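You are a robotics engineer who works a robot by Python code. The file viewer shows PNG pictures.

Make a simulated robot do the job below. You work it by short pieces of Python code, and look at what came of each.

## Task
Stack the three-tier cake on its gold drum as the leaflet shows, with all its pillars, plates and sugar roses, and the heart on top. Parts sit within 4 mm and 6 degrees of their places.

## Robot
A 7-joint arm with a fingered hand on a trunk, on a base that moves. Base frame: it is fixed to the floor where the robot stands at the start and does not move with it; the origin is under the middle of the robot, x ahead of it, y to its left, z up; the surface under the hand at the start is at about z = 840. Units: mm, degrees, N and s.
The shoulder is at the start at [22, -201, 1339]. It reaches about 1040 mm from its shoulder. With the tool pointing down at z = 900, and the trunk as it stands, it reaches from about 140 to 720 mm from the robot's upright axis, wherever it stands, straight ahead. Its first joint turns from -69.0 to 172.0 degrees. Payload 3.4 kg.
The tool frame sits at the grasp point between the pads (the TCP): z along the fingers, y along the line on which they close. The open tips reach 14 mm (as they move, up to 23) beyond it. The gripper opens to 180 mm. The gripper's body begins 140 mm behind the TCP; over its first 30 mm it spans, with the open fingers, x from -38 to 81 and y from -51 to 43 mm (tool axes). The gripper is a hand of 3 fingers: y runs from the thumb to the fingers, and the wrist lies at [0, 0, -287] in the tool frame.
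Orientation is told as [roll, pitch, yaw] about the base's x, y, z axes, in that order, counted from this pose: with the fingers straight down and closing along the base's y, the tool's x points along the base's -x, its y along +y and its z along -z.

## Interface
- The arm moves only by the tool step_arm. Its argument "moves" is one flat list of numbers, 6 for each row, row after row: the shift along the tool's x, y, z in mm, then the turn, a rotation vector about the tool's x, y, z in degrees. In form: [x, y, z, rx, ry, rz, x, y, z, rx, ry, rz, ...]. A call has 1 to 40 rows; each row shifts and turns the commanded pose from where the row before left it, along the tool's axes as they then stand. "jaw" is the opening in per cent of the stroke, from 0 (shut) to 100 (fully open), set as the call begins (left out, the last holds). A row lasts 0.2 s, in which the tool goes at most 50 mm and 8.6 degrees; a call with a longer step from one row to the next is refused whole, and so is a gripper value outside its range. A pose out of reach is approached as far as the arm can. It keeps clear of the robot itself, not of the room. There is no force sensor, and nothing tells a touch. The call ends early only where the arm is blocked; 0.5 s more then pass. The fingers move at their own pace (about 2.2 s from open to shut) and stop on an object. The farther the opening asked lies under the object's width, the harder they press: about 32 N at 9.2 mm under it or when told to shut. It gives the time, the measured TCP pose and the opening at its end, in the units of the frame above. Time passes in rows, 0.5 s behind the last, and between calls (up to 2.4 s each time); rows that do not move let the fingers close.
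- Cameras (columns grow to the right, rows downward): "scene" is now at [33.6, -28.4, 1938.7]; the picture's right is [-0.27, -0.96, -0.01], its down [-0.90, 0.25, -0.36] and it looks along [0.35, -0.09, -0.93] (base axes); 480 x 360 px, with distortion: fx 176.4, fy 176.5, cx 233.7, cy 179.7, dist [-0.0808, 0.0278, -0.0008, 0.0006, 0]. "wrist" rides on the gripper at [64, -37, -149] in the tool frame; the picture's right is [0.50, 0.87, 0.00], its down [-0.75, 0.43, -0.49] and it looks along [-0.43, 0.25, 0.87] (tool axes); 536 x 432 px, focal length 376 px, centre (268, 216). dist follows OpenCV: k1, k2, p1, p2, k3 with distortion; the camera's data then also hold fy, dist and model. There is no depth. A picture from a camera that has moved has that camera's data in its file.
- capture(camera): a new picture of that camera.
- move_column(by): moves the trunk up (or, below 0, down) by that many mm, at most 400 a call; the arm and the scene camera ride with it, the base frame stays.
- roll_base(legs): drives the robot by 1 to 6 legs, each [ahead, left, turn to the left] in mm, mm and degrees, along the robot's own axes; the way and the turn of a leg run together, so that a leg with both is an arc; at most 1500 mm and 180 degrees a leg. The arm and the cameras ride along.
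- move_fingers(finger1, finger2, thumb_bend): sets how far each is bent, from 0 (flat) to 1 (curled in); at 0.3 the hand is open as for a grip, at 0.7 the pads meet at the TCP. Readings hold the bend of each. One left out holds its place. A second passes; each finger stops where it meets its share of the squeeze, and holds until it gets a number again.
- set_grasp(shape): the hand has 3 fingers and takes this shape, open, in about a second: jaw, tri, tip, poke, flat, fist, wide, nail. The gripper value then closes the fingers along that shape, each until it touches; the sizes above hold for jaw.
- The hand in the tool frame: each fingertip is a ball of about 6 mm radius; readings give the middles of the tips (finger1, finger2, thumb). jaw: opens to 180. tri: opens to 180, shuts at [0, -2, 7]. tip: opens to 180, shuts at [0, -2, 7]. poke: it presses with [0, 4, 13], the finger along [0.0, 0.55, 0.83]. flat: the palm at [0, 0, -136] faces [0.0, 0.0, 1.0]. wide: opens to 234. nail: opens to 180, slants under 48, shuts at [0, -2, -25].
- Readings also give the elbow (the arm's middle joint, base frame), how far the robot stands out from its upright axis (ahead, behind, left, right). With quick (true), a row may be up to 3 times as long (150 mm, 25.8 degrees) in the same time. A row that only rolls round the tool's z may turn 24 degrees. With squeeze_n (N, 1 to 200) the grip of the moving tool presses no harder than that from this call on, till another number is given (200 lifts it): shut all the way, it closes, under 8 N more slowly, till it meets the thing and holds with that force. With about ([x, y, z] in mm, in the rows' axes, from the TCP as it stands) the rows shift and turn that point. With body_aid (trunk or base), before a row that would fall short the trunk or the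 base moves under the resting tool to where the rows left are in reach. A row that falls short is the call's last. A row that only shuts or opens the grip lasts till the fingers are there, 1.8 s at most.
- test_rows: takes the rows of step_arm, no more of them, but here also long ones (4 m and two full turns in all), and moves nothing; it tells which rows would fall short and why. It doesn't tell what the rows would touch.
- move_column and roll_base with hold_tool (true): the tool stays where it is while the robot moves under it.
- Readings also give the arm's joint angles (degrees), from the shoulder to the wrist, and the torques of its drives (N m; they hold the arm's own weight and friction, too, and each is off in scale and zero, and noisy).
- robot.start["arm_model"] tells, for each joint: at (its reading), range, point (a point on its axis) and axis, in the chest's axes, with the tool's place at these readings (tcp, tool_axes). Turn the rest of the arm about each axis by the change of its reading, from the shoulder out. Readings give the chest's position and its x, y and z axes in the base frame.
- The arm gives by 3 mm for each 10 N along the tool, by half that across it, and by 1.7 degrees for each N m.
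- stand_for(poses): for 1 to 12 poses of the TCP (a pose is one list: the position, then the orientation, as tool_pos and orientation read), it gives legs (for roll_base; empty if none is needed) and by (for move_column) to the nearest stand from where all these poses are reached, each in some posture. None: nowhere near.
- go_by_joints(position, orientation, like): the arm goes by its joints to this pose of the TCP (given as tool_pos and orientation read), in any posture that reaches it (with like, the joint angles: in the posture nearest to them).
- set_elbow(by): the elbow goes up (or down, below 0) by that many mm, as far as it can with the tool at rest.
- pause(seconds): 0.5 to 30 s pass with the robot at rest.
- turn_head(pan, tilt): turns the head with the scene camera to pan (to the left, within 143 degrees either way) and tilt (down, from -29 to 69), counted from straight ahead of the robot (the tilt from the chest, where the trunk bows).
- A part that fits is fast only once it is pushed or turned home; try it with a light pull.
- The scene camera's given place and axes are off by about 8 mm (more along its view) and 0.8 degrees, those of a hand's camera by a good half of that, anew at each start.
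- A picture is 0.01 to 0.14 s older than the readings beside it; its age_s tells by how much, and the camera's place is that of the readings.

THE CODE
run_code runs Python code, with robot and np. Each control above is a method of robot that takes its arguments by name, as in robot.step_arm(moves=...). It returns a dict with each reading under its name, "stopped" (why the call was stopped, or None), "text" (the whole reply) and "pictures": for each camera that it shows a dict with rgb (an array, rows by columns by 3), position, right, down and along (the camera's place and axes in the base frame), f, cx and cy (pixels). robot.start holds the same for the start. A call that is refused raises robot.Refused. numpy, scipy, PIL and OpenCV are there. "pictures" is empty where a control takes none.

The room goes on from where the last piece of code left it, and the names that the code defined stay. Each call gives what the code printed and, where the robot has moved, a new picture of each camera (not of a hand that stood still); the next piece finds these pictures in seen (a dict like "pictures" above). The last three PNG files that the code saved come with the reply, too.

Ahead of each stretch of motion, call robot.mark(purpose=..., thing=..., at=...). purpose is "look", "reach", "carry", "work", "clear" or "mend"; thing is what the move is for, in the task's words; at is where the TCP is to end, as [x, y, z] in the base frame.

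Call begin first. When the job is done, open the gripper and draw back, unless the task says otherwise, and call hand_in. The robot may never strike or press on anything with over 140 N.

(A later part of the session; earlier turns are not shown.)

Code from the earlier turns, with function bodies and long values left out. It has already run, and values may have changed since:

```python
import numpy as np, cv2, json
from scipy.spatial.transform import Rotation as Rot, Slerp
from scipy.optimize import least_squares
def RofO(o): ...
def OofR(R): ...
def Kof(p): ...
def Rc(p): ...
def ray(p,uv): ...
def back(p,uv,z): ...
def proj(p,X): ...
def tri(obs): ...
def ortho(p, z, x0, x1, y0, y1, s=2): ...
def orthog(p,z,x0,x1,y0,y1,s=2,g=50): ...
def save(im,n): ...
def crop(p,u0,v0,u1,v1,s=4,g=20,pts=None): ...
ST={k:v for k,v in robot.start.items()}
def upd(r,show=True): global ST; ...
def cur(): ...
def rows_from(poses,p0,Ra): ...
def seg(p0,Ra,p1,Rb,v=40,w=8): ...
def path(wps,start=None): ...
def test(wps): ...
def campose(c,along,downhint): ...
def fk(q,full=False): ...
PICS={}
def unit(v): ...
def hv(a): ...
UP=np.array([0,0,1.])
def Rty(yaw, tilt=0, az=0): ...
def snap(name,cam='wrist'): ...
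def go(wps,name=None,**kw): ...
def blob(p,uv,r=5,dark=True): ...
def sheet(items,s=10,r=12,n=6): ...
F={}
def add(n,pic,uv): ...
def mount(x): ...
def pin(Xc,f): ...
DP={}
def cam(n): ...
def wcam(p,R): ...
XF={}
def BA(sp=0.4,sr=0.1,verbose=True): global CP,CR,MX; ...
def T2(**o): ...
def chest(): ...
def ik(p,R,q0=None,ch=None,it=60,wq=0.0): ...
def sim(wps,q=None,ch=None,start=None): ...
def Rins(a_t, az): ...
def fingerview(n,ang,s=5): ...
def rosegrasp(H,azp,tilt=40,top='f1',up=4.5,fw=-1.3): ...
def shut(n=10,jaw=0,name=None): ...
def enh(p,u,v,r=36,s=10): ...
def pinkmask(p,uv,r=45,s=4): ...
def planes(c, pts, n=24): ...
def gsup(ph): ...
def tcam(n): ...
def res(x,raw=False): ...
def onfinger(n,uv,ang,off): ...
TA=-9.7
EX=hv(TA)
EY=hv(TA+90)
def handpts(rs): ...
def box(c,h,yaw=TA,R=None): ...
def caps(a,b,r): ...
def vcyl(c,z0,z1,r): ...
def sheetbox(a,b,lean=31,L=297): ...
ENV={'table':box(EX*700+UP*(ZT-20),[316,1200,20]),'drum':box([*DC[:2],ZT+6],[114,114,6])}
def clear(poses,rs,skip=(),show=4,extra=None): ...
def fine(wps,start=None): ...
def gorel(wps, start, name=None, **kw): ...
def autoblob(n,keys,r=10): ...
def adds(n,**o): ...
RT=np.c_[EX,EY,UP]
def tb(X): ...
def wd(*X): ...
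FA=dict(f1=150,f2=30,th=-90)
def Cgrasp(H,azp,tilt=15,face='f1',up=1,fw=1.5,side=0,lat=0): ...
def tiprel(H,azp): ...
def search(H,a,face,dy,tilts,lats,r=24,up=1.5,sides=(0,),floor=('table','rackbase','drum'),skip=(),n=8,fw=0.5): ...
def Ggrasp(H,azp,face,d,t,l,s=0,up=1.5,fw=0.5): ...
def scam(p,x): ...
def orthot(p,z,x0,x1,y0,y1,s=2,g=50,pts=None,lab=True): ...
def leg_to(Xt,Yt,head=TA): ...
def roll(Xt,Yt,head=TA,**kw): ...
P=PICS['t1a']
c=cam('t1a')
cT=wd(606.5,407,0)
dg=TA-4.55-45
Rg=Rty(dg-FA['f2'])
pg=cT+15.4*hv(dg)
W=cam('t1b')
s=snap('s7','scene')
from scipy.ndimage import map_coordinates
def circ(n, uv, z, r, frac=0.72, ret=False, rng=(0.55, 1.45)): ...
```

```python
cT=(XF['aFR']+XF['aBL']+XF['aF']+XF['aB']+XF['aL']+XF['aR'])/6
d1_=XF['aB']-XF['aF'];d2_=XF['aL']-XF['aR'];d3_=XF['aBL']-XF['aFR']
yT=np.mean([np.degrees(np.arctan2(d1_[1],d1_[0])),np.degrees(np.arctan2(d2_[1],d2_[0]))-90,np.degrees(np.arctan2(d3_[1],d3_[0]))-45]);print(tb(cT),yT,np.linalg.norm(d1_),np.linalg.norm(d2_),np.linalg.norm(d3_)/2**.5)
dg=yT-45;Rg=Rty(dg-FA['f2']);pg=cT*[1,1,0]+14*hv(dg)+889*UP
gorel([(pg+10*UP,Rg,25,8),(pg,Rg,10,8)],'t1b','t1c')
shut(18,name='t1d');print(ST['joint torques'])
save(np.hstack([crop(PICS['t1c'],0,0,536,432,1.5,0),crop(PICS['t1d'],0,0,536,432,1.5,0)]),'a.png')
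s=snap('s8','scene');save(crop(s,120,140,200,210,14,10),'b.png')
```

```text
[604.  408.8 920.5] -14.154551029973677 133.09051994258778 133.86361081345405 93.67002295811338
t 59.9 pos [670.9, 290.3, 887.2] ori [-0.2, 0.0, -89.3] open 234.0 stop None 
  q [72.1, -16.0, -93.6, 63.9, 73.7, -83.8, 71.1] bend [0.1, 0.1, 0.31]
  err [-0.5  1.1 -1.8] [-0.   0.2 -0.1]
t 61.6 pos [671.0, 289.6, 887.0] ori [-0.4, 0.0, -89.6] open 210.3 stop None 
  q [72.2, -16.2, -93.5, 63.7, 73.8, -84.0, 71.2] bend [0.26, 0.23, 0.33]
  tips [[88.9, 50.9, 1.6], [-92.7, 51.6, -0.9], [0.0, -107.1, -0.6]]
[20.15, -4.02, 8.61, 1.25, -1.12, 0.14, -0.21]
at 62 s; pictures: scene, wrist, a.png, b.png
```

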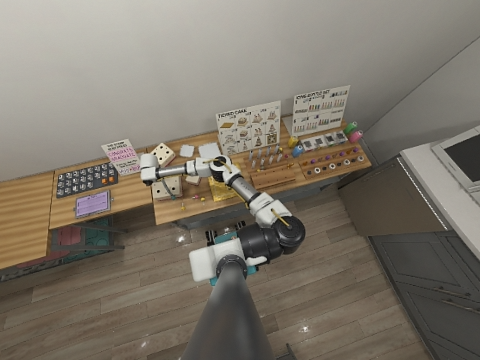

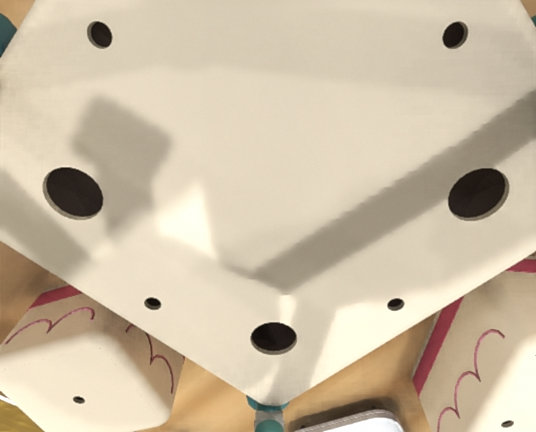

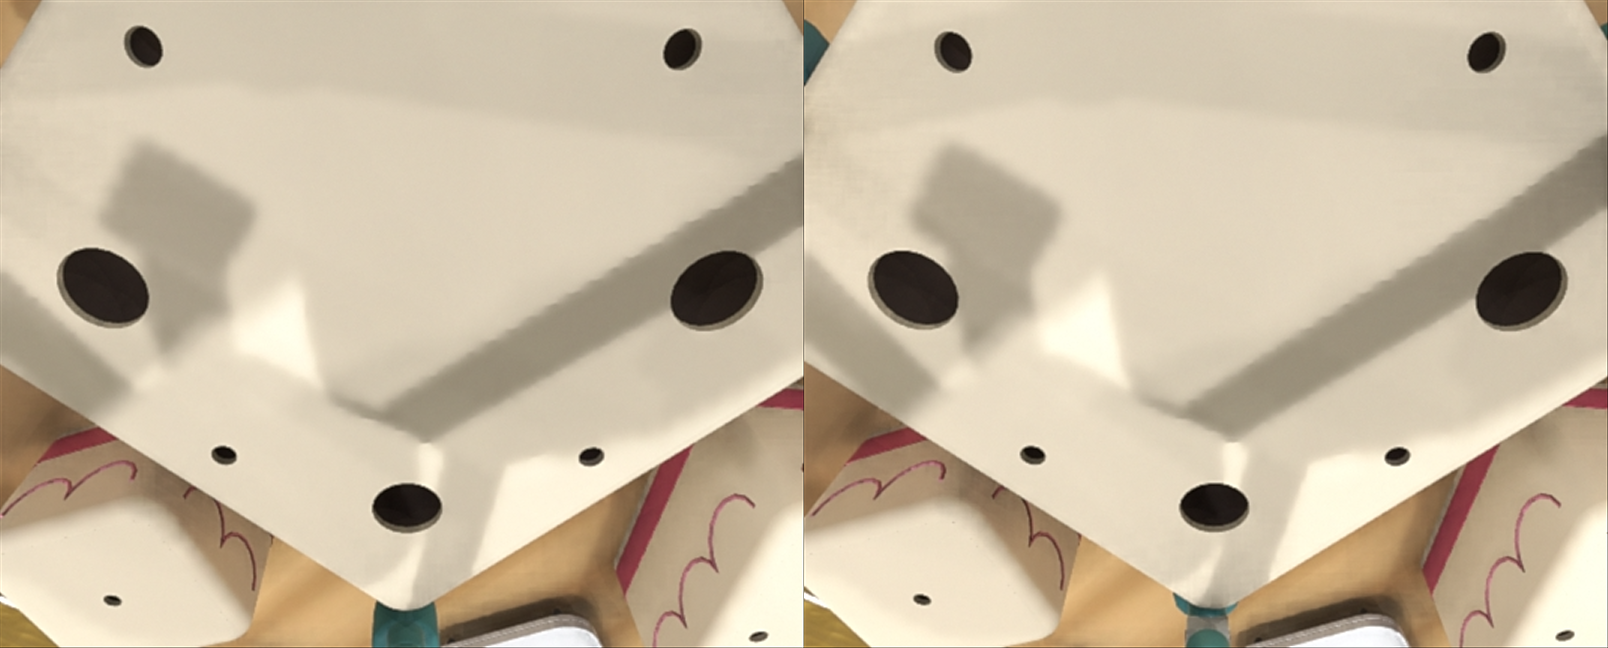

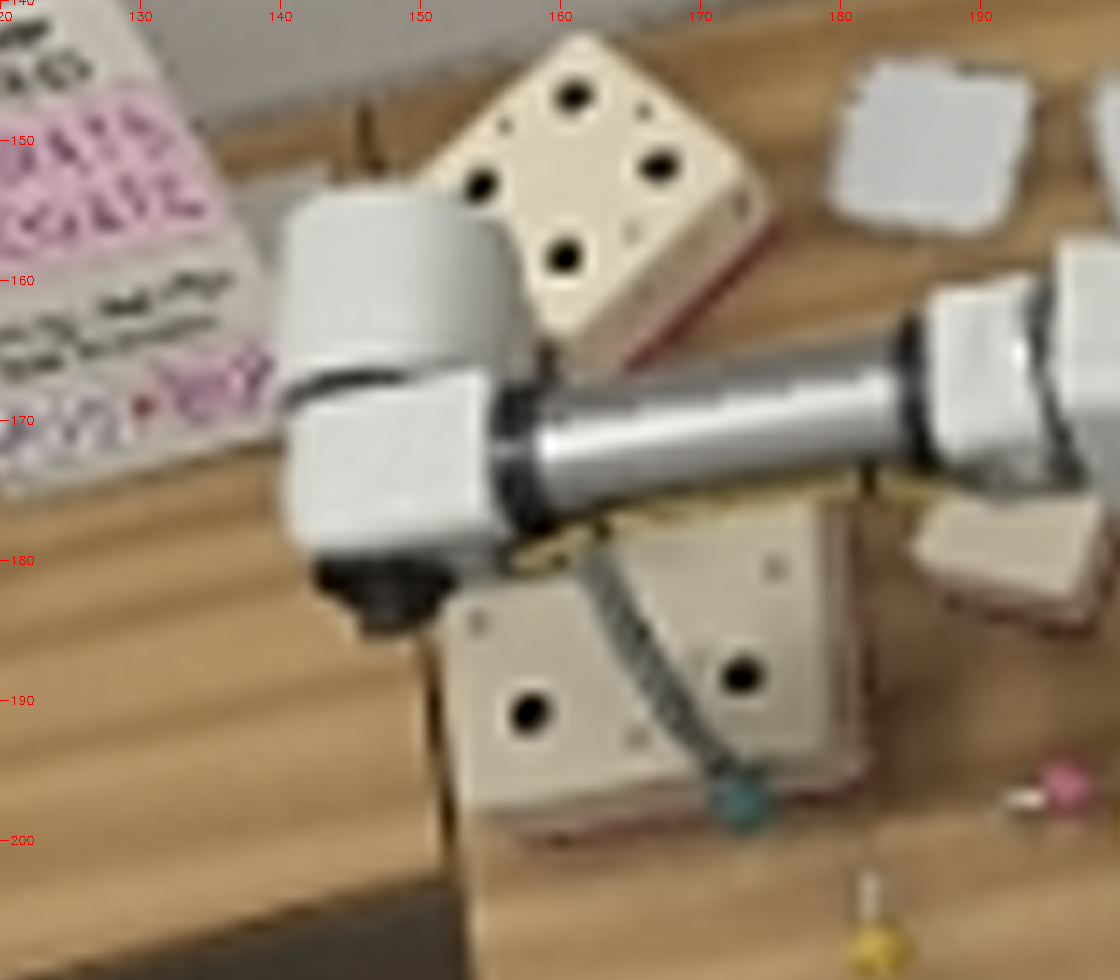

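```python
def model(big,small): return dict(FL=(-big,big),FR=(-big,-big),BR=(big,-big),BL=(big,big),F=(-small,0),R=(0,-small),B=(small,0),L=(0,small))
M1=model(46.8,66.8)
def fittier(n,M,C0,yaw0,rb=9.5,rsm=3.2,level=False,keys=None,verbose=True):
    c=cam(n);R=Rot.from_euler('z',yaw0,degrees=True).as_matrix();C=np.array(C0,float)
    for it in range(2):
        L=[];U=[];ks=[]
        for k,m in M.items():
            if keys and k not in keys: continue
            X=C+R@[*m,0];uv=proj(c,X)
            if not(8<uv[0]<528 and 8<uv[1]<424): continue
            try: o=circ(n,uv,X[2],rb if len(k)==2 else rsm,frac=0.85,ret=True,rng=(0.4,1.5) if len(k)==2 else (0.15,2.0))
            except Exception as e: continue
            if o[2]>=24 and o[3]<0.35 and abs(o[1]-(rb if len(k)==2 else rsm))<0.8: L.append([*m,0]);U.append(o[0]);ks.append(k)
        L=np.array(L,float);U=np.array(U);R1=R.copy();C1=C.copy()
        f=lambda x:np.r_[(proj(c,C1+x[:3]+L@(Rot.from_rotvec(x[3:]).as_matrix()@R1).T)-U).ravel(),x[3:5]*(3000 if level else 3)]
        s=least_squares(f,np.zeros(6));C=C1+s.x[:3];R=Rot.from_rotvec(s.x[3:]).as_matrix()@R1
    if verbose: print(n,ks,'rms %.2f'%s.fun.std(),'centre',tb(C),'rpy',Rot.from_matrix(RT.T@R).as_euler('xyz',degrees=True).round(2).tolist(),'in tool',c['tR'].T@(C-c['tp']))
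    return C,R,dict(zip(ks,U))
for n in('t1a','t1b','t1c','t1d'): fittier(n,M1,cT,yT)
p,R=cur();robot.mark(purpose='carry',thing='bottom tier',at=wd(549,23,899).round().tolist())
go([(p+[0,0,8],R,4,8),(p+[0,0,25],R,9,8)],'t1e');print(ST['fingertips'],ST['joint torques'])
```

```text
t1a ['FL', 'FR', 'BR', 'BL', 'F', 'R', 'B', 'L'] rms 0.03 centre [604.  408.9 920.5] rpy [-0.17, 0.2, -4.57] in tool [-23.9  17.  165.6]
t1b ['FR', 'BR', 'BL', 'F', 'R', 'B', 'L'] rms 0.06 centre [604.  408.9 920.5] rpy [-0.04, 0.04, -4.51] in tool [15.9 -8.6 37.2]
t1c ['FR', 'BR', 'BL', 'F', 'R', 'B', 'L'] rms 0.12 centre [603.6 409.9 921. ] rpy [-0.08, -0.01, -4.52] in tool [ 12.1  -6.8 -33.8]
t1d ['FR', 'BR', 'BL', 'F', 'R', 'B', 'L'] rms 0.09 centre [604.9 409.1 920. ] rpy [0.03, 0.04, -4.59] in tool [ 11.8  -5.9 -33. ]
t 63.1 pos [672.1, 290.4, 910.3] ori [-0.2, 0.0, -89.3] open 210.3 stop None 
  q [74.8, -15.4, -92.9, 66.5, 75.7, -85.4, 72.5] bend [0.26, 0.23, 0.33]
  err [ 1.1  0.8 -1.7] [ 0.  -0.2  0.3]
[[89.2, 51.3, 1.4], [-91.5, 53.3, -1.3], [0.1, -106.9, -0.3]] [27.13, -5.68, 13.77, 3.19, -1.43, 0.15, -0.07]
at 63 s; pictures: scene, wrist
```

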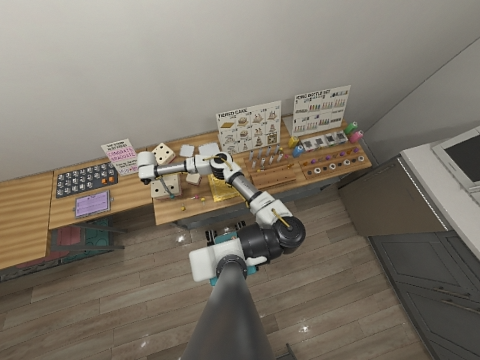

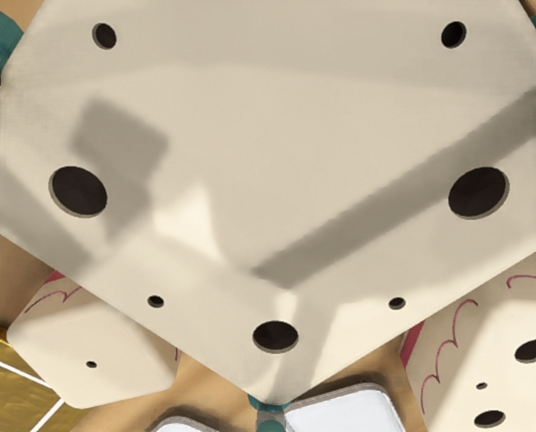

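```python
C,Rk,_=fittier('t1e',M1,cT+22*UP,yT)
def linefit(n,z=851.3,c0=(539.3,33.2),h=88.7):
    c=cam(n);b=PICS[n]['rgb'][...,2].astype(float);g=PICS[n]['rgb'].astype(float);out=[]
    for ax,sg in((0,-1),(0,1),(1,-1),(1,1)):
        for t in np.arange(-75,76,6.):
            d=np.linspace(-7,7,57);Q=np.zeros((57,3));Q[:,2]=z;Q[:,ax]=c0[ax]+sg*h+d;Q[:,1-ax]=c0[1-ax]+t;uv=proj(c,Q@RT.T)
            if uv.min()<2 or uv[:,0].max()>533 or uv[:,1].max()>429 or ((Q@RT.T-c['position'])@c['along']).min()<10: continue
            I=np.stack([map_coordinates(g[...,k],[uv[:,1],uv[:,0]],order=1) for k in range(3)],1);w=I[:,2]/(I[:,0]+1)
            bg=np.median(np.r_[w[:8],w[-8:]])
            if bg>0.6 or w.max()<0.85 or w.max()>1.05: continue
            m=w>(bg+w.max())/2
            if not(12<m.sum()<22): continue
            out.append((ax,sg,t,sg*h+d[m].mean()))
    return np.array(out)
for n in('d1','p2b','p2c','y1a','y1b','y2a','t1a'):
    o=linefit(n);print(n,[((ax,sg),int(((o[:,0]==ax)&(o[:,1]==sg)).sum()),np.polyfit(*o[(o[:,0]==ax)&(o[:,1]==sg)][:,2:].T,1).round(3).tolist()) for ax,sg in((0,-1),(0,1),(1,-1),(1,1)) if ((o[:,0]==ax)&(o[:,1]==sg)).sum()>6])
```

```text
t1e ['FR', 'BR', 'BL', 'F', 'R', 'B', 'L'] rms 0.09 centre [606.2 410.1 941.8] rpy [0.24, -1.01, -3.99] in tool [ 11.8  -5.5 -31.5]
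d1 [((0, -1), 18, [-0.004, -89.29]), ((0, 1), 20, [-0.001, 89.16]), ((1, -1), 21, [0.004, -89.426]), ((1, 1), 14, [0.004, 88.956])]
p2b [((1, -1), 20, [0.009, -89.45])]
p2c [((0, 1), 9, [-0.008, 89.587]), ((1, -1), 22, [0.008, -89.35])]
y1a [((0, -1), 11, [-0.005, -90.281]), ((0, 1), 10, [-0.006, 88.428]), ((1, -1), 13, [0.004, -90.395]), ((1, 1), 17, [0.004, 87.836])]
y1b [((0, -1), 14, [-0.005, -89.671]), ((1, -1), 8, [0.005, -90.127]), ((1, 1), 12, [-0.002, 88.422])]
y2a [((1, -1), 23, [0.005, -89.066])]
Traceback (most recent call last):
  File "code60", line 17, in <module>
    o=linefit(n);print(n,[((ax,sg),int(((o[:,0]==ax)&(o[:,1]==sg)).sum()),np.polyfit(*o[(o[:,0]==ax)&(o[:,1]==sg)][:,2:].T,1).round(3).tolist()) for ax,sg in((0,-1),(0,1),(1,-1),(1,1)) if ((o[:,0]==ax)&(o[:,1]==sg)).sum()>6])
                                                                                                                                                                                              ~^^^^^
IndexError: too many indices for array: array is 1-dimensional, but 2 were indexed
at 63 s; pictures: none, as the robot has not moved
```

```python
c=cam('t1e');Ct=c['tR'].T@(C-c['tp']);Rt_=c['tR'].T@Rk
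DCt=wd(539.2,32.7,0);Rd=Rot.from_euler('z',TA+0.3,degrees=True).as_matrix();Rp=Rd@Rt_.T
def place(z): return DCt+z*UP-Rp@Ct
p,R=cur()
wps=[(p+[0,0,45],R,18,8),(p+[0,0,62]-35*EY,R,22,8),(place(1004)+70*EY,Rp,32,8),(place(985),Rp,25,8),(place(944),Rp,16,8)]
clear(fine(wps),107,skip=('tier1',));sim(wps)
go(wps,'t1f');print(ST['fingertips'])
C,Rk,_=fittier('t1f',M1,DCt+943*UP,TA)
```

```text
clear [(46.5, 'drum', 'f2ball', 62), (57.9, 'table', 'f2ball', 62), (61.6, 'tier3', 'f2pad', 0), (84.8, 'rackbase', 'f2ball', 62)] of 63
  sim [672.1 290.4 955.3] [ 78. -13. -90.  72.  78. -89.  74.] err 0.0 elbow [ 487.   -27.3 1257.6]
  sim [666.2 255.9 972.3] [ 79.  -7. -88.  80.  79. -91.  76.] err 0.0 elbow [ 491.8  -68.2 1262.6]
  sim [554.6  -0.9 972.4] [ 77.  35. -88. 125.  79. -92.  74.] err 0.0 elbow [ 398.3 -331.3 1259.6]
  sim [542.8 -69.9 953.4] [ 75.  45. -89. 127.  76. -89.  67.] err 0.0 elbow [ 348.9 -378.4 1259.1]
  sim [542.8 -69.9 912.4] [ 71.  45. -91. 125.  71. -86.  67.] err 0.0 elbow [ 346.4 -374.5 1239.6]
t 68.6 pos [544.5, -71.1, 911.9] ori [-1.3, 0.3, -85.0] open 210.7 stop None 
  q [71.5, 42.7, -91.5, 124.4, 71.6, -86.6, 67.6] bend [0.26, 0.23, 0.34]
  err [ 1.7 -1.2 -0.5] [0.3 0.1 0. ]
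[[88.5, 52.0, 0.9], [-93.1, 54.2, -0.9], [0.1, -104.2, -0.1]]
t1f ['FR', 'BR', 'BL', 'F', 'R', 'B', 'L'] rms 0.12 centre [541.6  31.5 942. ] rpy [0.46, -1.12, 0.42] in tool [ 11.5  -5.  -29.9]
at 69 s; pictures: scene, wrist
```

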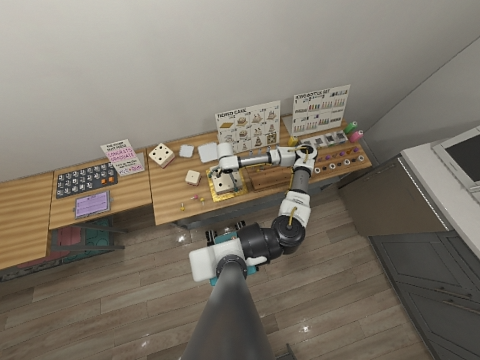

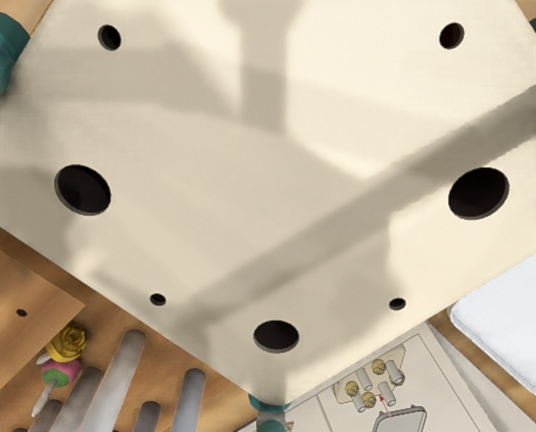

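```python
def rename_moved(keys,tag):
    for k in keys:
        if k in F: F[k+tag]=F.pop(k)
        if k in XF: XF[k+tag]=XF.pop(k)
c=cam('t1f');print(proj(c,[XF['hB0'],XF['leafBL']]))
add('hB0','t1f',blob(PICS['t1f'],(21.5,313),8));adds('leafBL',t1f=(428.6,321.3))
save(sheet([('t1f',F['hB0']['t1f']),('t1f',F['leafBL']['t1f'])]),'a.png')
BA(0.7,0.15,False);print(DP['t1f'].round(2).tolist())
C,Rk,_=fittier('t1f',M1,DCt+943*UP,TA);c=cam('t1f');Ct=c['tR'].T@(C-c['tp']);Rt_=c['tR'].T@Rk;Rp=Rd@Rt_.T
gorel([(place(937),Rp,4,3),(place(931),Rp,3,3)],'t1f','t1g');print(ST['fingertips'],ST['joint torques'])
C,Rk,_=fittier('t1g',M1,DCt+932*UP,TA)
```

```text
[[ 22.4 311.4]
 [424.2 317.8]]
mount [-0.1, 0.29, -0.32, -6.06, 1.16, 6.24, 0.19] sd [0.09, 0.08, 0.08, 0.48, 0.44, 0.63, 0.21] rms 0.29 tips [[-0.2, 1.8], [-0.1, -0.5]]
[0.01, 0.28, 0.05, -0.17, -1.02, -2.26]
t1f ['FR', 'BR', 'BL', 'F', 'R', 'B', 'L'] rms 0.11 centre [541.7  30.5 939.7] rpy [0.42, -0.83, 0.49] in tool [ 11.5  -5.1 -29.8]
t 70.1 pos [542.6, -68.1, 905.6] ori [-3.0, -0.1, -84.9] open 210.9 stop None 
  q [71.4, 41.6, -91.6, 122.8, 72.9, -87.3, 67.2] bend [0.26, 0.23, 0.34]
  err [0.8 1.6 4.6] [-0.3  0.5  0.2]
[[88.6, 50.2, 1.1], [-92.5, 53.9, -0.7], [0.9, -102.9, -0.3]] [19.2, 1.8, 11.79, 3.84, -0.58, -0.09, -0.03]
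t1g ['FR', 'BR', 'BL', 'F', 'R', 'B', 'L'] rms 0.14 centre [539.5  34.4 933.7] rpy [0.09, -1.44, 0.64] in tool [ 11.5  -5.5 -27.9]
at 70 s; pictures: scene, wrist, a.png
```

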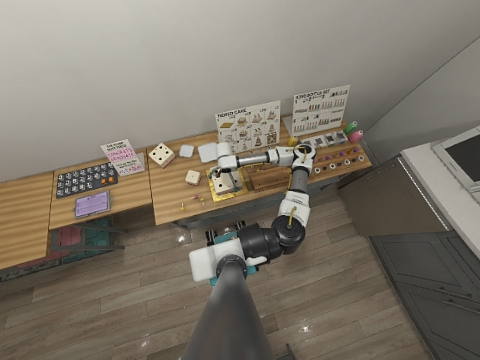

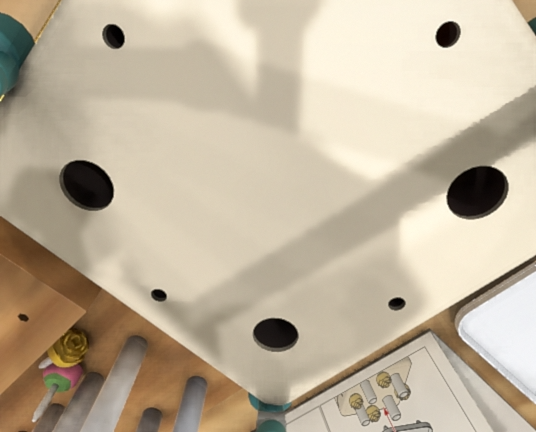

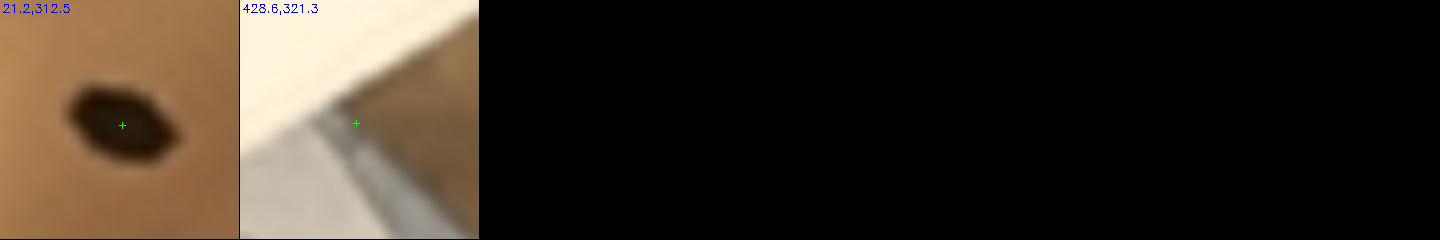

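```python
del F['leafBL']['t1f']
# leaflet plane from its corners
cl=cam('leaf');a_,b_=XF['leafBL'],XF['leafBR'];LU=unit(b_-a_)
def lplane(lean): w=EX*np.sin(np.radians(lean))+UP*np.cos(np.radians(lean));w=unit(w-LU*(w@LU));return w,np.cross(LU,w)
def onplane(c,uv,P0,N): v=ray(c,uv);o=c['position']+v*(((P0-c['position'])@N)/(v@N))[:,None];return o
for lean in(28,30,32,34):
    w,N=lplane(lean);q=onplane(cl,[(493.5,360),(25.7,358.7)],a_,N);print(lean,np.linalg.norm(q[0]-q[1]),np.linalg.norm(b_-a_),(q-a_)@w)
def rect(c,P0,e1,e2,w,h,s=1.5,u0=0,v0=0):
    U,V=np.meshgrid(u0+np.arange(int(w*s))/s,v0+np.arange(int(h*s))/s);X=P0+U.reshape(-1,1)*e1+V.reshape(-1,1)*e2
    Xc=(X-c['position'])@Rc(c);uv=pin(Xc,c['f']);uv[Xc[:,2]<20]=-99;uv=uv.reshape(*U.shape,2).astype(np.float32)
    return cv2.remap(c['rgb'],uv[...,0],uv[...,1],cv2.INTER_CUBIC)
LW,LN=lplane(30)
save(np.vstack([np.hstack([rect(cam(n),a_,LU,LW,421,300,1.7)[::-1] for n in ns]) for ns in(('leaf','d1'),('w0','t1g'))]),'a.png')
```

```text
28 408.0776021404919 419.845615720105 [298.2 299. ]
30 420.48074055075483 419.845615720105 [300.5 301.2]
32 433.08693443283926 419.845615720105 [303.1 303.9]
34 445.93276169058026 419.845615720105 [306.2 307. ]
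at 70 s; pictures: a.png
```

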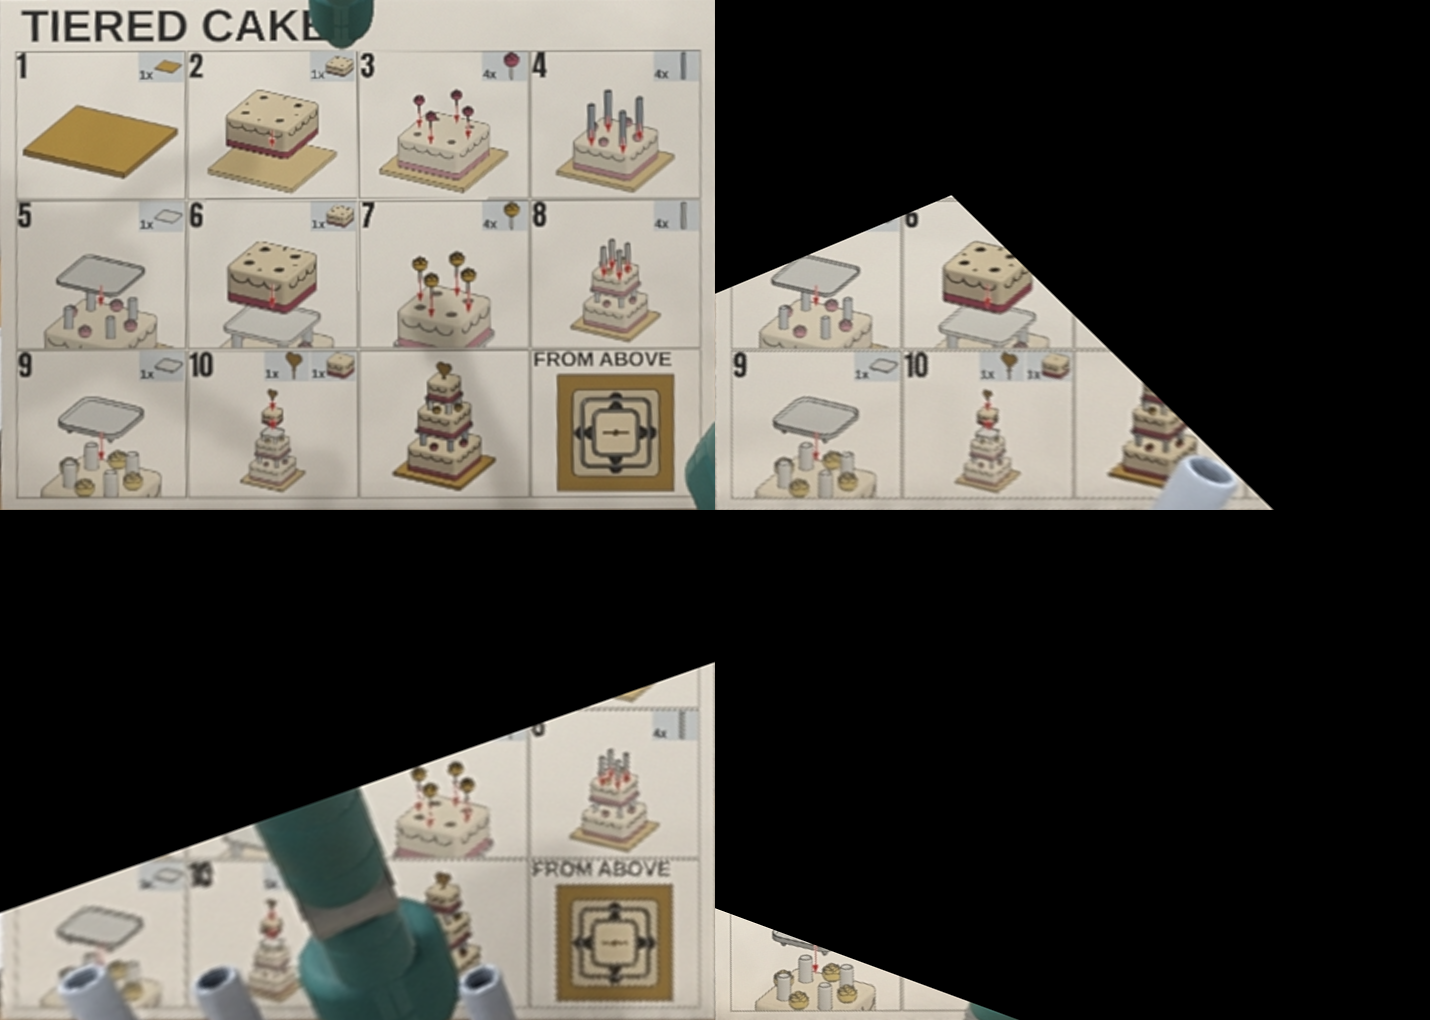

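```python
SR=2.0;REF=rect(cam('leaf'),a_,LU,LW,421,300,SR);LA=a_.copy()
def gry(im): return cv2.GaussianBlur(im.astype(np.float32).mean(2),(0,0),1.2)
REFG=gry(REF)
pts=cv2.goodFeaturesToTrack(REFG,70,0.03,44,blockSize=13)[:,0]
pts=np.array([q for q in pts.round().astype(int) if 22<q[0]<800 and 22<q[1]<525])
pts=np.vstack([pts,[[100,26],[128,30],[72,44],[140,48]]])
LP={'lf%d'%i:q for i,q in enumerate(pts)};print(len(LP))
for k,q in LP.items(): X=LA+q[0]/SR*LU+q[1]/SR*LW;add(k,'leaf',proj(cam('leaf'),X));XF[k]=X
def leafmatch(n,thr=0.88):
    c=cam(n);im=rect(c,LA,LU,LW,421+20,300+20,SR,-10,-10);g=gry(im);valid=im.sum(2)>0;cnt=0
    for k,q in LP.items():
        u,v=q+20;h=18;m=12
        if not valid[v-h-2:v+h+3,u-h-2:u+h+3].all(): continue
        r=cv2.matchTemplate(g[v-h-m:v+h+m+1,u-h-m:u+h+m+1],REFG[q[1]-h:q[1]+h+1,q[0]-h:q[0]+h+1],cv2.TM_CCOEFF_NORMED);j,i=np.unravel_index(r.argmax(),r.shape)
        if r.max()<thr or i in(0,2*m) or j in(0,2*m): continue
        di=0.5*(r[j,i-1]-r[j,i+1])/(r[j,i-1]-2*r[j,i]+r[j,i+1]);dj=0.5*(r[j-1,i]-r[j+1,i])/(r[j-1,i]-2*r[j,i]+r[j+1,i])
        add(k,n,proj(c,LA+(q[0]+i+di-m)/SR*LU+(q[1]+j+dj-m)/SR*LW));cnt+=1
    return cnt
for n in('w0','d1','r1','p2a','p2c','t1a','t1f','t1g'): print(n,leafmatch(n),end='; ')
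add('hB0','t1g',blob(PICS['t1g'],(23.5,318),8))
import time;t=time.time();BA(0.8,0.15,False);print(time.time()-t)
for n in DP: print(n,DP[n].round(2).tolist())
C,Rk,_=fittier('t1g',M1,DCt+932*UP,TA);print('bottom',tb(C-80*Rk[:,2]))
print([tb(XF[k]).round(1).tolist() for k in('lFR','lBR','lBL','hF0','hB0','leafBL')])
```

```text
65
w0 20; d1 19; r1 13; p2a 7; p2c 3; t1a 7; t1f 6; t1g 5; mount [-0.13, 0.31, -0.25, -6.11, 1.21, 6.05, 0.19] sd [0.08, 0.08, 0.07, 0.44, 0.42, 0.64, 0.18] rms 0.24 tips [[-0.2, 1.3], [-0.3, -0.9]]
1.9123573303222656
d1 [0.13, 0.0, -0.01, -0.84, -1.12, -0.45]
leaf [0.13, 0.09, 0.08, -0.41, -0.31, 1.63]
p2a [0.08, 0.0, -0.18, 0.81, -0.12, -0.74]
p2c [-0.02, 0.11, 0.07, 1.37, -0.09, 0.45]
p2h [0.03, -0.0, 0.01, 0.25, 0.18, 0.54]
w0 [0.12, -0.03, -0.17, -0.27, 0.24, 0.4]
p2i [-0.01, 0.0, 0.04, -0.69, -0.14, 0.02]
r1 [-0.01, -0.01, -0.03, -0.67, 0.41, -0.96]
y1a [-0.01, -0.0, 0.04, -0.28, -0.5, -0.11]
y1b [-0.0, -0.01, 0.03, 1.03, 0.22, -1.1]
y2a [0.01, -0.01, 0.1, 0.08, 0.22, 0.06]
t1a [-0.06, 0.1, 0.03, -0.18, -0.08, 0.22]
t1b [-0.05, 0.02, 0.05, -0.13, 0.66, -0.29]
t1f [0.03, 0.01, 0.07, 0.1, 0.89, -0.15]
t1g [-0.06, -0.02, -0.0, 0.18, -0.53, 0.65]
t1g ['FR', 'BR', 'BL', 'F', 'R', 'B', 'L'] rms 0.14 centre [539.9  33.9 934.6] rpy [0.07, -1.52, 0.6] in tool [ 11.4  -5.4 -28.1]
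bottom [542.   34.  854.6]
[[450.5, -56.4, 852.5], [628.2, -55.6, 852.2], [627.2, 121.7, 852.1], [449.7, -160.5, 879.7], [509.6, -160.6, 879.6], [724.5, 6.9, 845.3]]
at 70 s; pictures: none, as the robot has not moved
```

```python
c=cam('t1g');Ct=c['tR'].T@(C-c['tp']);Rt_=c['tR'].T@Rk;Rp=Rd@Rt_.T
DCt=wd(538.9,32.7,0)
gorel([(place(935.5),Rp,2,1),(place(930),Rp,3,3)],'t1g','t1h');print(ST['fingertips'],ST['joint torques'])
def loc(n,blobs=('hF0','hB0','hF1','hB1','hF2','hB2','hF3','hB3'),full=False,sp=0.8,sr=0.13,leaf=True):
    DP.pop(n,None)
    if leaf: leafmatch(n)
    c=cam(n)
    for k in blobs:
        d=(XF[k]-c['position'])@c['along']
        if d<50: continue
        r=int(np.ceil(3.3*376/d*1.3+1));uv=proj(c,XF[k])
        if r+2<uv[0]<533-r and r+2<uv[1]<429-r:
            try: b=blob(PICS[n],uv,r)
            except Exception: continue
            g=PICS[n]['rgb'][int(round(b[1])),int(round(b[0]))].astype(int)
            if np.linalg.norm(b-uv)<0.8*r and g.sum()<170 and g[0]>=g[2]: add(k,n,b)
    ks=[k for k in F if n in F[k] and k in XF];X=np.array([XF[k] for k in ks]);U=np.array([F[k][n] for k in ks])
    if not ks: print(n,'no landmarks');return
    def f(x): DP[n]=x;return np.r_[((proj(cam(n),X)-U)/0.5).ravel(),x[:3]/sr,x[3:]/sp]
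    s=least_squares(f,np.zeros(6),loss='soft_l1',f_scale=2,diff_step=None,x_scale=[.1,.1,.1,1,1,1]);DP[n]=s.x
    print(n,len(ks),'marks',[k for k in ks if k[:2]!='lf'],'rms %.2f'%(s.fun[:-6].std()*0.5),s.x.round(2).tolist())
loc('t1h');C,Rk,_=fittier('t1h',M1,DCt+932*UP,TA);print('bottom',tb(C-80*Rk[:,2]))
```

```text
t 71.6 pos [541.4, -69.1, 902.8] ori [-4.4, 0.2, -85.2] open 209.8 stop None 
  q [71.1, 41.5, -91.3, 121.8, 74.3, -87.5, 66.6] bend [0.26, 0.23, 0.34]
  err [0.6 0.5 1.3] [ 0.1 -0.1 -0. ]
[[88.6, 50.2, 1.1], [-92.5, 53.9, -0.7], [-0.7, -104.3, 0.4]] [17.62, 0.36, 10.27, 4.48, 0.05, 0.49, 0.06]
t1h 5 marks ['hB0'] rms 0.07 [-0.03, -0.01, -0.12, -1.04, -0.46, 0.54]
t1h ['FR', 'BR', 'BL', 'F', 'R', 'B', 'L'] rms 0.11 centre [538.3  32.5 932. ] rpy [-0.09, -0.03, 0.21] in tool [ 11.3  -5.6 -28.3]
bottom [538.3  32.3 852. ]
at 72 s; pictures: scene, wrist
```

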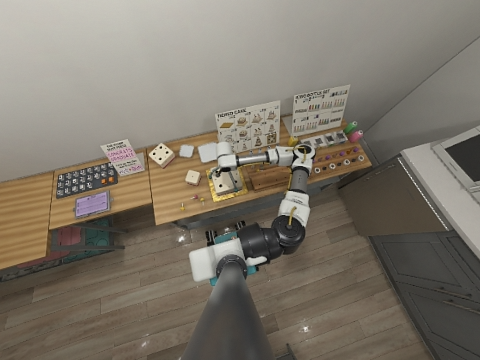

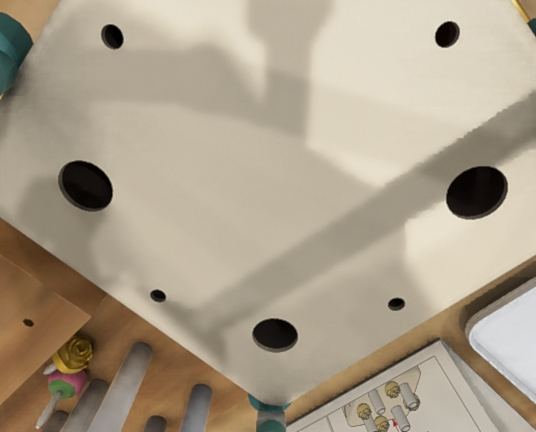

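```python
p,R=cur();robot.mark(purpose='clear',thing='bottom tier',at=(p+[0,0,90]).round().tolist())
upd(robot.step_arm(moves=[0]*6,jaw=100))
go([(p+[0,0,95],R,32,8)],'t1i')
loc('t1i');C1,Rk1,U=fittier('t1i',M1,DCt+932*UP,TA,level=True)
ENV['tier1']=box(wd(538.5,32.5,892),[84,84,40])
c=cam('t1a');Y1p=back(c,(47.7,165),853.2);Y2p=back(c,(85,47.5),853.2);print(tb(Y1p),tb(Y2p),tb(back(c,(120.7,79),852)),tb(back(c,(15.3,141.7),852)))
H,e=T2(t1a=(87.8,157.7),y1d=(289.5,73),y1e=(284.5,56.5),y2e=(313,287));T,e2=T2(t1a=(105,130),y2e=(324,237.5),y2d=(338,288.5));print(tb(H),e,tb(T),e2,np.linalg.norm(T-H))
ENV['Y1']=caps(Y1p,Y1p,13.5);ENV['Y2']=caps(Y2p,Y2p,13.5)
a=unit(T-H);azp=np.degrees(np.arctan2(a[1],a[0]));print(azp,a.round(2).tolist())
for face in('th','f1'):
    pg,Rg=Cgrasp(H,azp,18,face);at=Rg.T@a;print(face,OofR(Rg));clear([(pg,Rg)],25,skip=('P1',))
    for bz in(10,40,70):
        Ri=Rins(at,bz);pi_=wd(538.3,99,932+45)
        Rm=Slerp([0,1],Rot.from_matrix([Rg,Ri]))(0.5).as_matrix();print(' bz',bz,np.degrees(Rot.from_matrix(Rg.T@Ri).magnitude()).round())
        sim([(pg,Rg),(pi_+30*UP,Ri)])
```

```text
t 73.1 pos [537.9, -69.3, 897.3] ori [-3.8, 0.7, -85.2] open 231.6 stop None 
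  q [70.5, 41.8, -91.6, 122.1, 73.1, -86.6, 66.7] bend [0.11, 0.11, 0.32]
t 74.5 pos [542.2, -69.6, 997.8] ori [-4.0, -0.1, -85.3] open 232.2 stop None 
  q [79.1, 42.3, -85.3, 125.7, 85.2, -94.2, 68.8] bend [0.11, 0.1, 0.32]
  err [ 0.8 -0.5  0. ] [-0.3 -0.4 -0.1]
t1i 19 marks ['hF0', 'hB0', 'hB1', 'hB2'] rms 0.10 [0.02, -0.04, -0.03, 0.07, -0.4, 0.5]
t1i ['FR', 'BR', 'BL', 'F', 'R', 'B', 'L'] rms 0.06 centre [538.5  32.2 932.5] rpy [-0.0, 0.0, 0.25] in tool [11.6 -0.6 66. ]
[458.8 211.8 853.2] [434.9 343.1 853.2] [473.4 339.6 852. ] [422.  213.5 852. ]
[487.9 247.  852.2] 1.9 [486.2 285.6 851.1] 1.3 38.68163558347627
82.70414194027877 [0.13, 0.99, -0.03]
th [18.   0.  -7.3]
  clear [(-0.6, 'table', 'thball', 0), (5.5, 'Y1', 'thpad', 0), (34.7, 'tier3', 'f2mid', 0), (36.4, 'drum', 'thmid', 0)] of 1
 bz 10 130.0
  sim [522.4 160.5 860.1] [  66.   25. -100.  120.   58.  -66.    7.] err 0.0 elbow [ 409.1 -277.1 1184.4]
  sim [ 547.3    6.9 1007. ] [  78.   38. -147.  137.  -38.  -91.  -59.] err 0.0 elbow [ 369.1 -358.3 1244.5]
 bz 40 150.0
  sim [522.4 160.5 860.1] [  66.   25. -100.  120.   58.  -66.    7.] err 0.0 elbow [ 409.1 -277.1 1184.4]
  sim [ 547.3    6.9 1007. ] [  89.   62. -143.  126.  -70.  -33.  -44.] err 0.1 elbow [ 249.9 -446.6 1306.8]
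 bz 70 171.0
  sim [522.4 160.5 860.1] [  66.   25. -100.  120.   58.  -66.    7.] err 0.0 elbow [ 409.1 -277.1 1184.4]
  sim [ 547.3    6.9 1007. ] [ 23.  62. -55. 109. -46.  36. -91.] err 0.1 elbow [ 149.4 -427.4 1157.8]
f1 [ -9.2 -15.5 114. ]
  clear [(-0.6, 'table', 'f1ball', 0), (5.5, 'Y1', 'f1pad', 0), (34.7, 'tier3', 'thmid', 0), (36.4, 'drum', 'f1mid', 0)] of 1
 bz 10 130.0
  sim [522.4 160.5 860.1] [   2.  -23.  -27.  110.   -6. -115.  172.] err 37.7 elbow [174.1  66.1 990.2]
  sim [ 547.3    6.9 1007. ] [ 22.  50. -86. 136. -46. -67. 144.] err 0.0 elbow [ 161.2 -377.9 1088. ]
 bz 40 150.0
  sim [522.4 160.5 860.1] [   2.  -23.  -27.  110.   -6. -115.  172.] err 37.7 elbow [174.1  66.1 990.2]
  sim [ 547.3    6.9 1007. ] [  2.  62. -52. 134. -15. -17. 114.] err 0.0 elbow [  80.4 -416.1 1136.2]
 bz 70 171.0
  sim [522.4 160.5 860.1] [   2.  -23.  -27.  110.   -6. -115.  172.] err 37.7 elbow [174.1  66.1 990.2]
  sim [ 547.3    6.9 1007. ] [ 27.  65. -49. 127. 115. -32.   1.] err 0.1 elbow [ 152.  -440.2 1185. ]
at 75 s; pictures: scene, wrist
```

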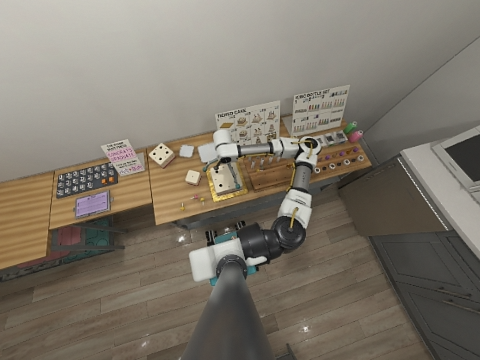

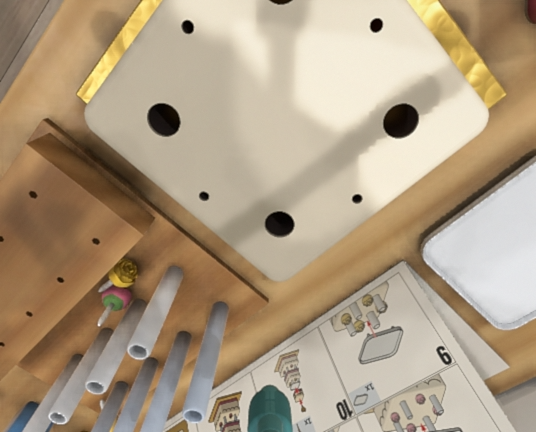

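```python
adds('P1h',t1a=(87.8,157.7),y1d=(289.5,73),y1e=(284.5,56.5),y2e=(313,287));adds('P1t',t1a=(105,130),y2e=(324,237.5),y2d=(338,288.5))
H=H*[1,1,0]+852.8*UP
pg,Rg=Cgrasp(H,azp,15,'th')
wps=[(wd(505,190,1000),Rty(-40,8,azp),40,8),(pg-100*Rg[:,2],Rg,25,8),(pg-50*Rg[:,2],Rg,20,8)]
clear(fine(wps),26,skip=('P1',));clear(fine(wps[:1]),124);sim(wps)
robot.mark(purpose='reach',thing='pink sugar rose',at=pg.round().tolist())
go(wps,'p1a',jaw=16);print(ST['fingertips'])
W=cam('p1a');save(crop(W,0,0,536,432,3,20,proj(W,[H,T,Y1p,Y2p])),'a.png')
```

```text
clear [(32.6, 'Y1', 'thball', 40), (38.1, 'tier1', 'thprox', 40), (44.8, 'tier3', 'f2pad', 40), (49.4, 'table', 'thball', 40)] of 41
  clear [(41.8, 'tier1', 'thball', 21), (93.4, 'tier3', 'f2ball', 20), (94.3, 'L0', 'f2ball', 0), (109.3, 'S0', 'f2ball', 0)] of 22
  sim [ 529.8  102.2 1000. ] [ 78.  27. -87. 128.  78. -87.  40.] err 0.0 elbow [ 428.  -292.2 1260.5]
  sim [519.2 135.2 957.4] [ 73.  28. -92. 128.  70. -77.   8.] err 0.0 elbow [ 418.2 -295.2 1233.5]
  sim [520.8 148.  909.1] [ 69.  26. -96. 124.  64. -74.   8.] err 0.0 elbow [ 416.8 -280.8 1205.8]
t 78.1 pos [519.7, 147.7, 909.9] ori [15.0, 0.2, -7.3] open 36.5 stop None 
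  q [69.5, 24.7, -95.7, 124.0, 64.2, -74.3, 8.4] bend [0.62, 0.62, 0.62]
  err [-1.1 -0.3  0.8] [ 0.   0.2 -0. ]
[[21.3, 11.8, 8.5], [-20.8, 12.4, 7.1], [0.6, -24.3, 6.7]]
at 78 s; pictures: scene, wrist, a.png
```

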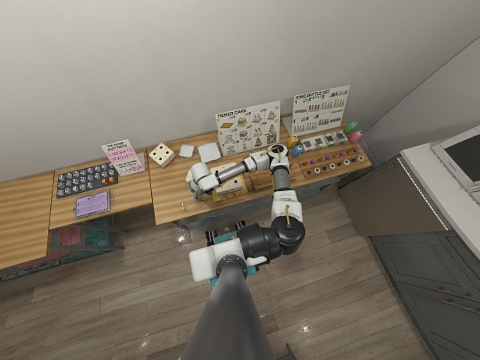

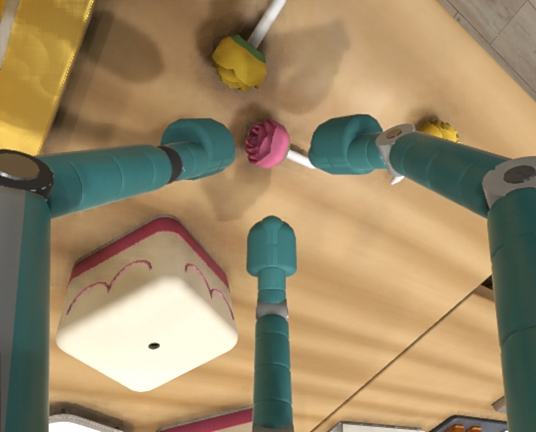

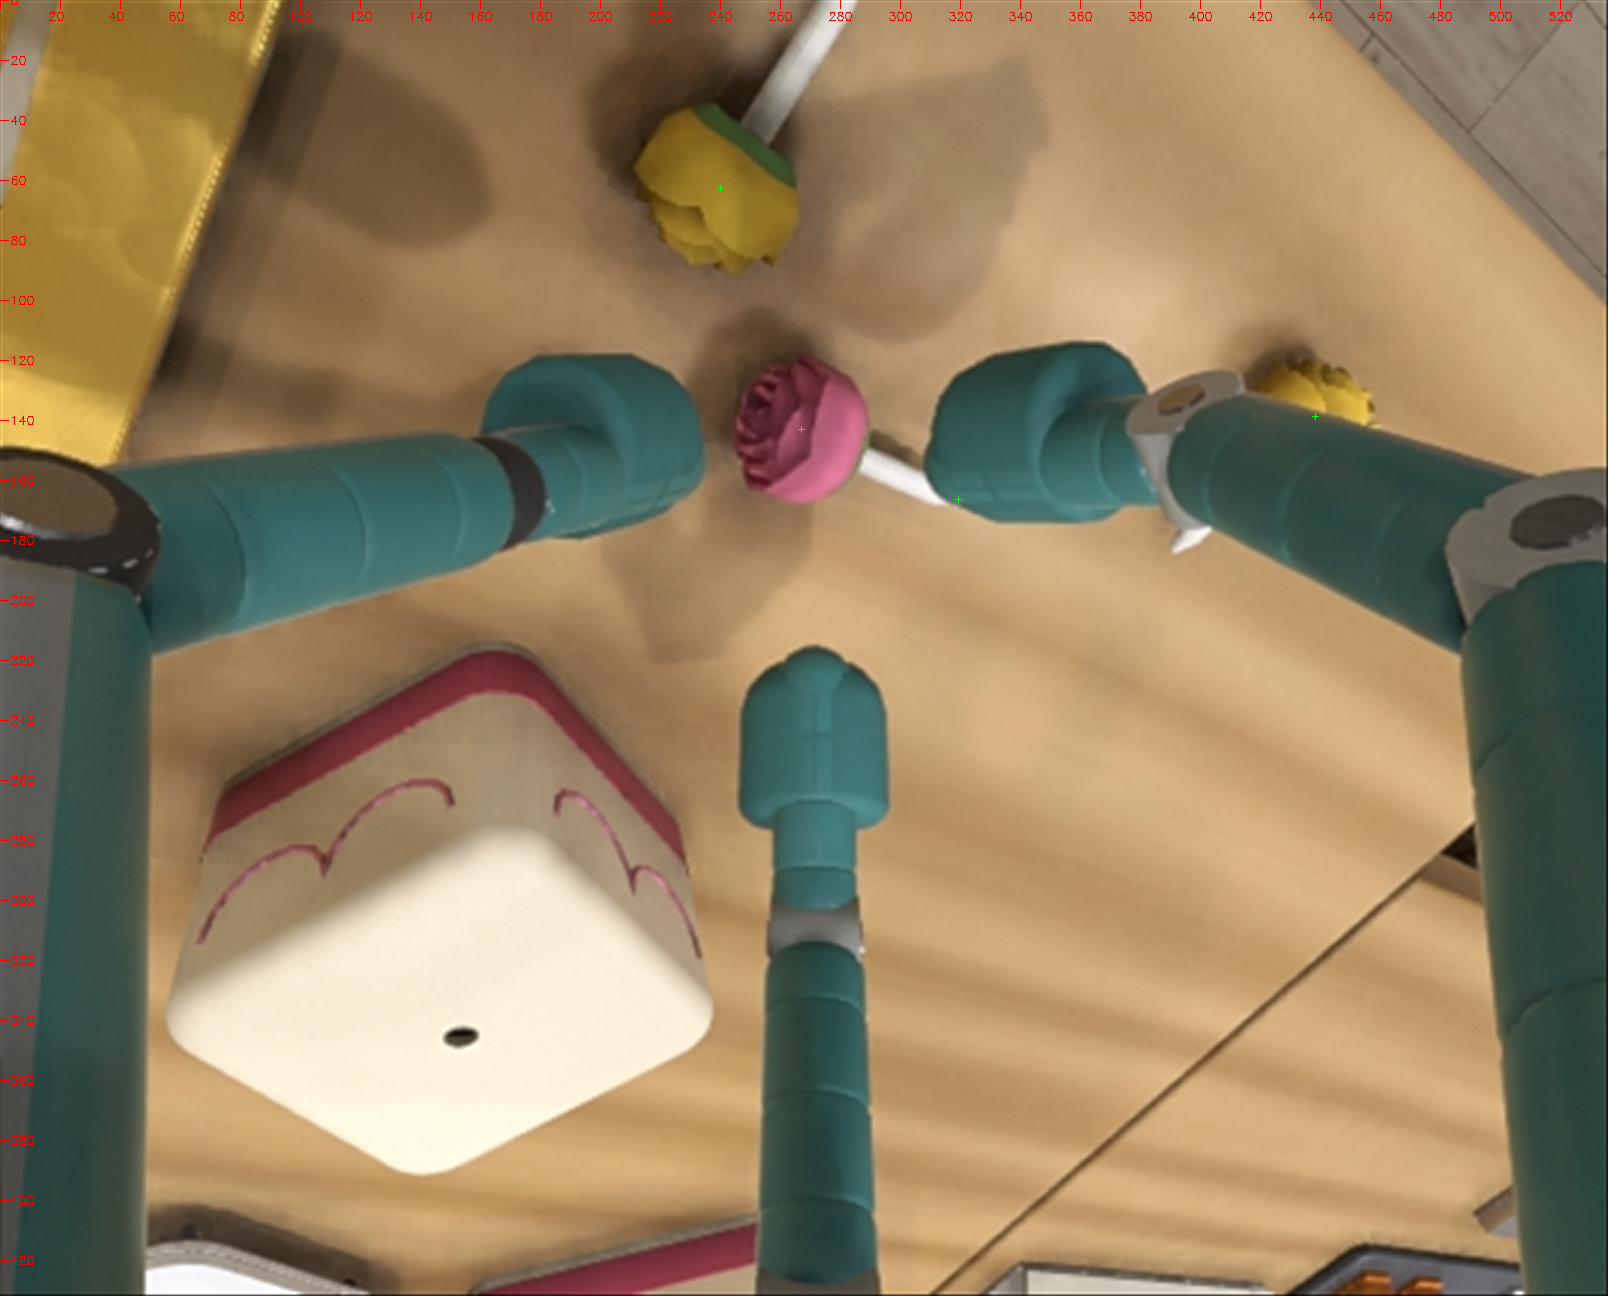

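```python
add('c0','p1a',circ('p1a',(153.7,345.6),900.4,3.2,rng=(0.2,1.9)))
def fitrose(n,H0,a0,tip=None,fixH=None,color='pink',arc=None,tool=False,r=45):
    c=tcam(n) if tool else cam(n);uv=proj(c,H0).round()
    pts=(pinkmask if color=='pink' else yelmask)(c,uv,r);N=planes(c,pts,36)
    return c,N
c=cam('p1a');N=planes(c,pinkmask(c,(267,143),32),36)
s=least_squares(lambda x:N@(x-c['position'])+gsup(np.degrees(np.arccos(N@a))),H,loss='soft_l1',f_scale=0.3);print(tb(s.x),tb(H),proj(c,s.x))
adds('P1h',p1a=proj(c,s.x));BA(0.8,0.15,False);print(tb(XF['P1h']),tb(XF['P1t']),DP['p1a'],tb(XF['c0']))
H=XF['P1h'];T=XF['P1t'];a=unit(T-H);azp=np.degrees(np.arctan2(a[1],a[0]))
pg,Rg=Cgrasp(H,azp,19,'th',up=1.5,fw=1.5);clear([(pg,Rg)],24,skip=('P1',))
gorel([(pg-10*Rg[:,2],Rg,20,5),(pg,Rg,5,5)],'p1a','p1b');tiprel(H,azp)
W=cam('p1b');save(crop(W,190,110,380,260,7,20,proj(W,[H,T,W['tp']+7.3*W['tR'][:,2]])),'a.png')
```

```text
[486.2 243.7 860. ] [487.9 247.  852.8] [266.5 143.7]
mount [-0.14, 0.32, -0.22, -6.04, 1.13, 6.1, 0.18] sd [0.07, 0.07, 0.07, 0.4, 0.38, 0.61, 0.18] rms 0.23 tips [[-0.1, 1.3], [-0.2, -0.8]]
[487.9 247.1 852.7] [486.5 285.1 850.3] [ 0.   0.  -0.  -0.4  0.1  0.1] [611.6 235.5 899.4]
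  clear [(0.4, 'table', 'thball', 0), (5.4, 'Y1', 'thpad', 0), (34.8, 'tier3', 'f2mid', 0), (36.9, 'tier1', 'thprox', 0)] of 1
t 80.1 pos [523.2, 160.2, 862.5] ori [19.1, 0.1, -7.6] open 36.5 stop None 
  q [63.8, 25.1, -97.6, 119.8, 57.9, -67.5, 5.7] bend [0.62, 0.62, 0.62]
  err [ 0.7 -0.3  1.4] [ 0.1  0.1 -0. ]
  tips rel [[12.9, 20.5, 5.6], [13.0, -21.6, 7.1], [-21.8, -0.1, -4.5]]
at 80 s; pictures: scene, wrist, a.png
```

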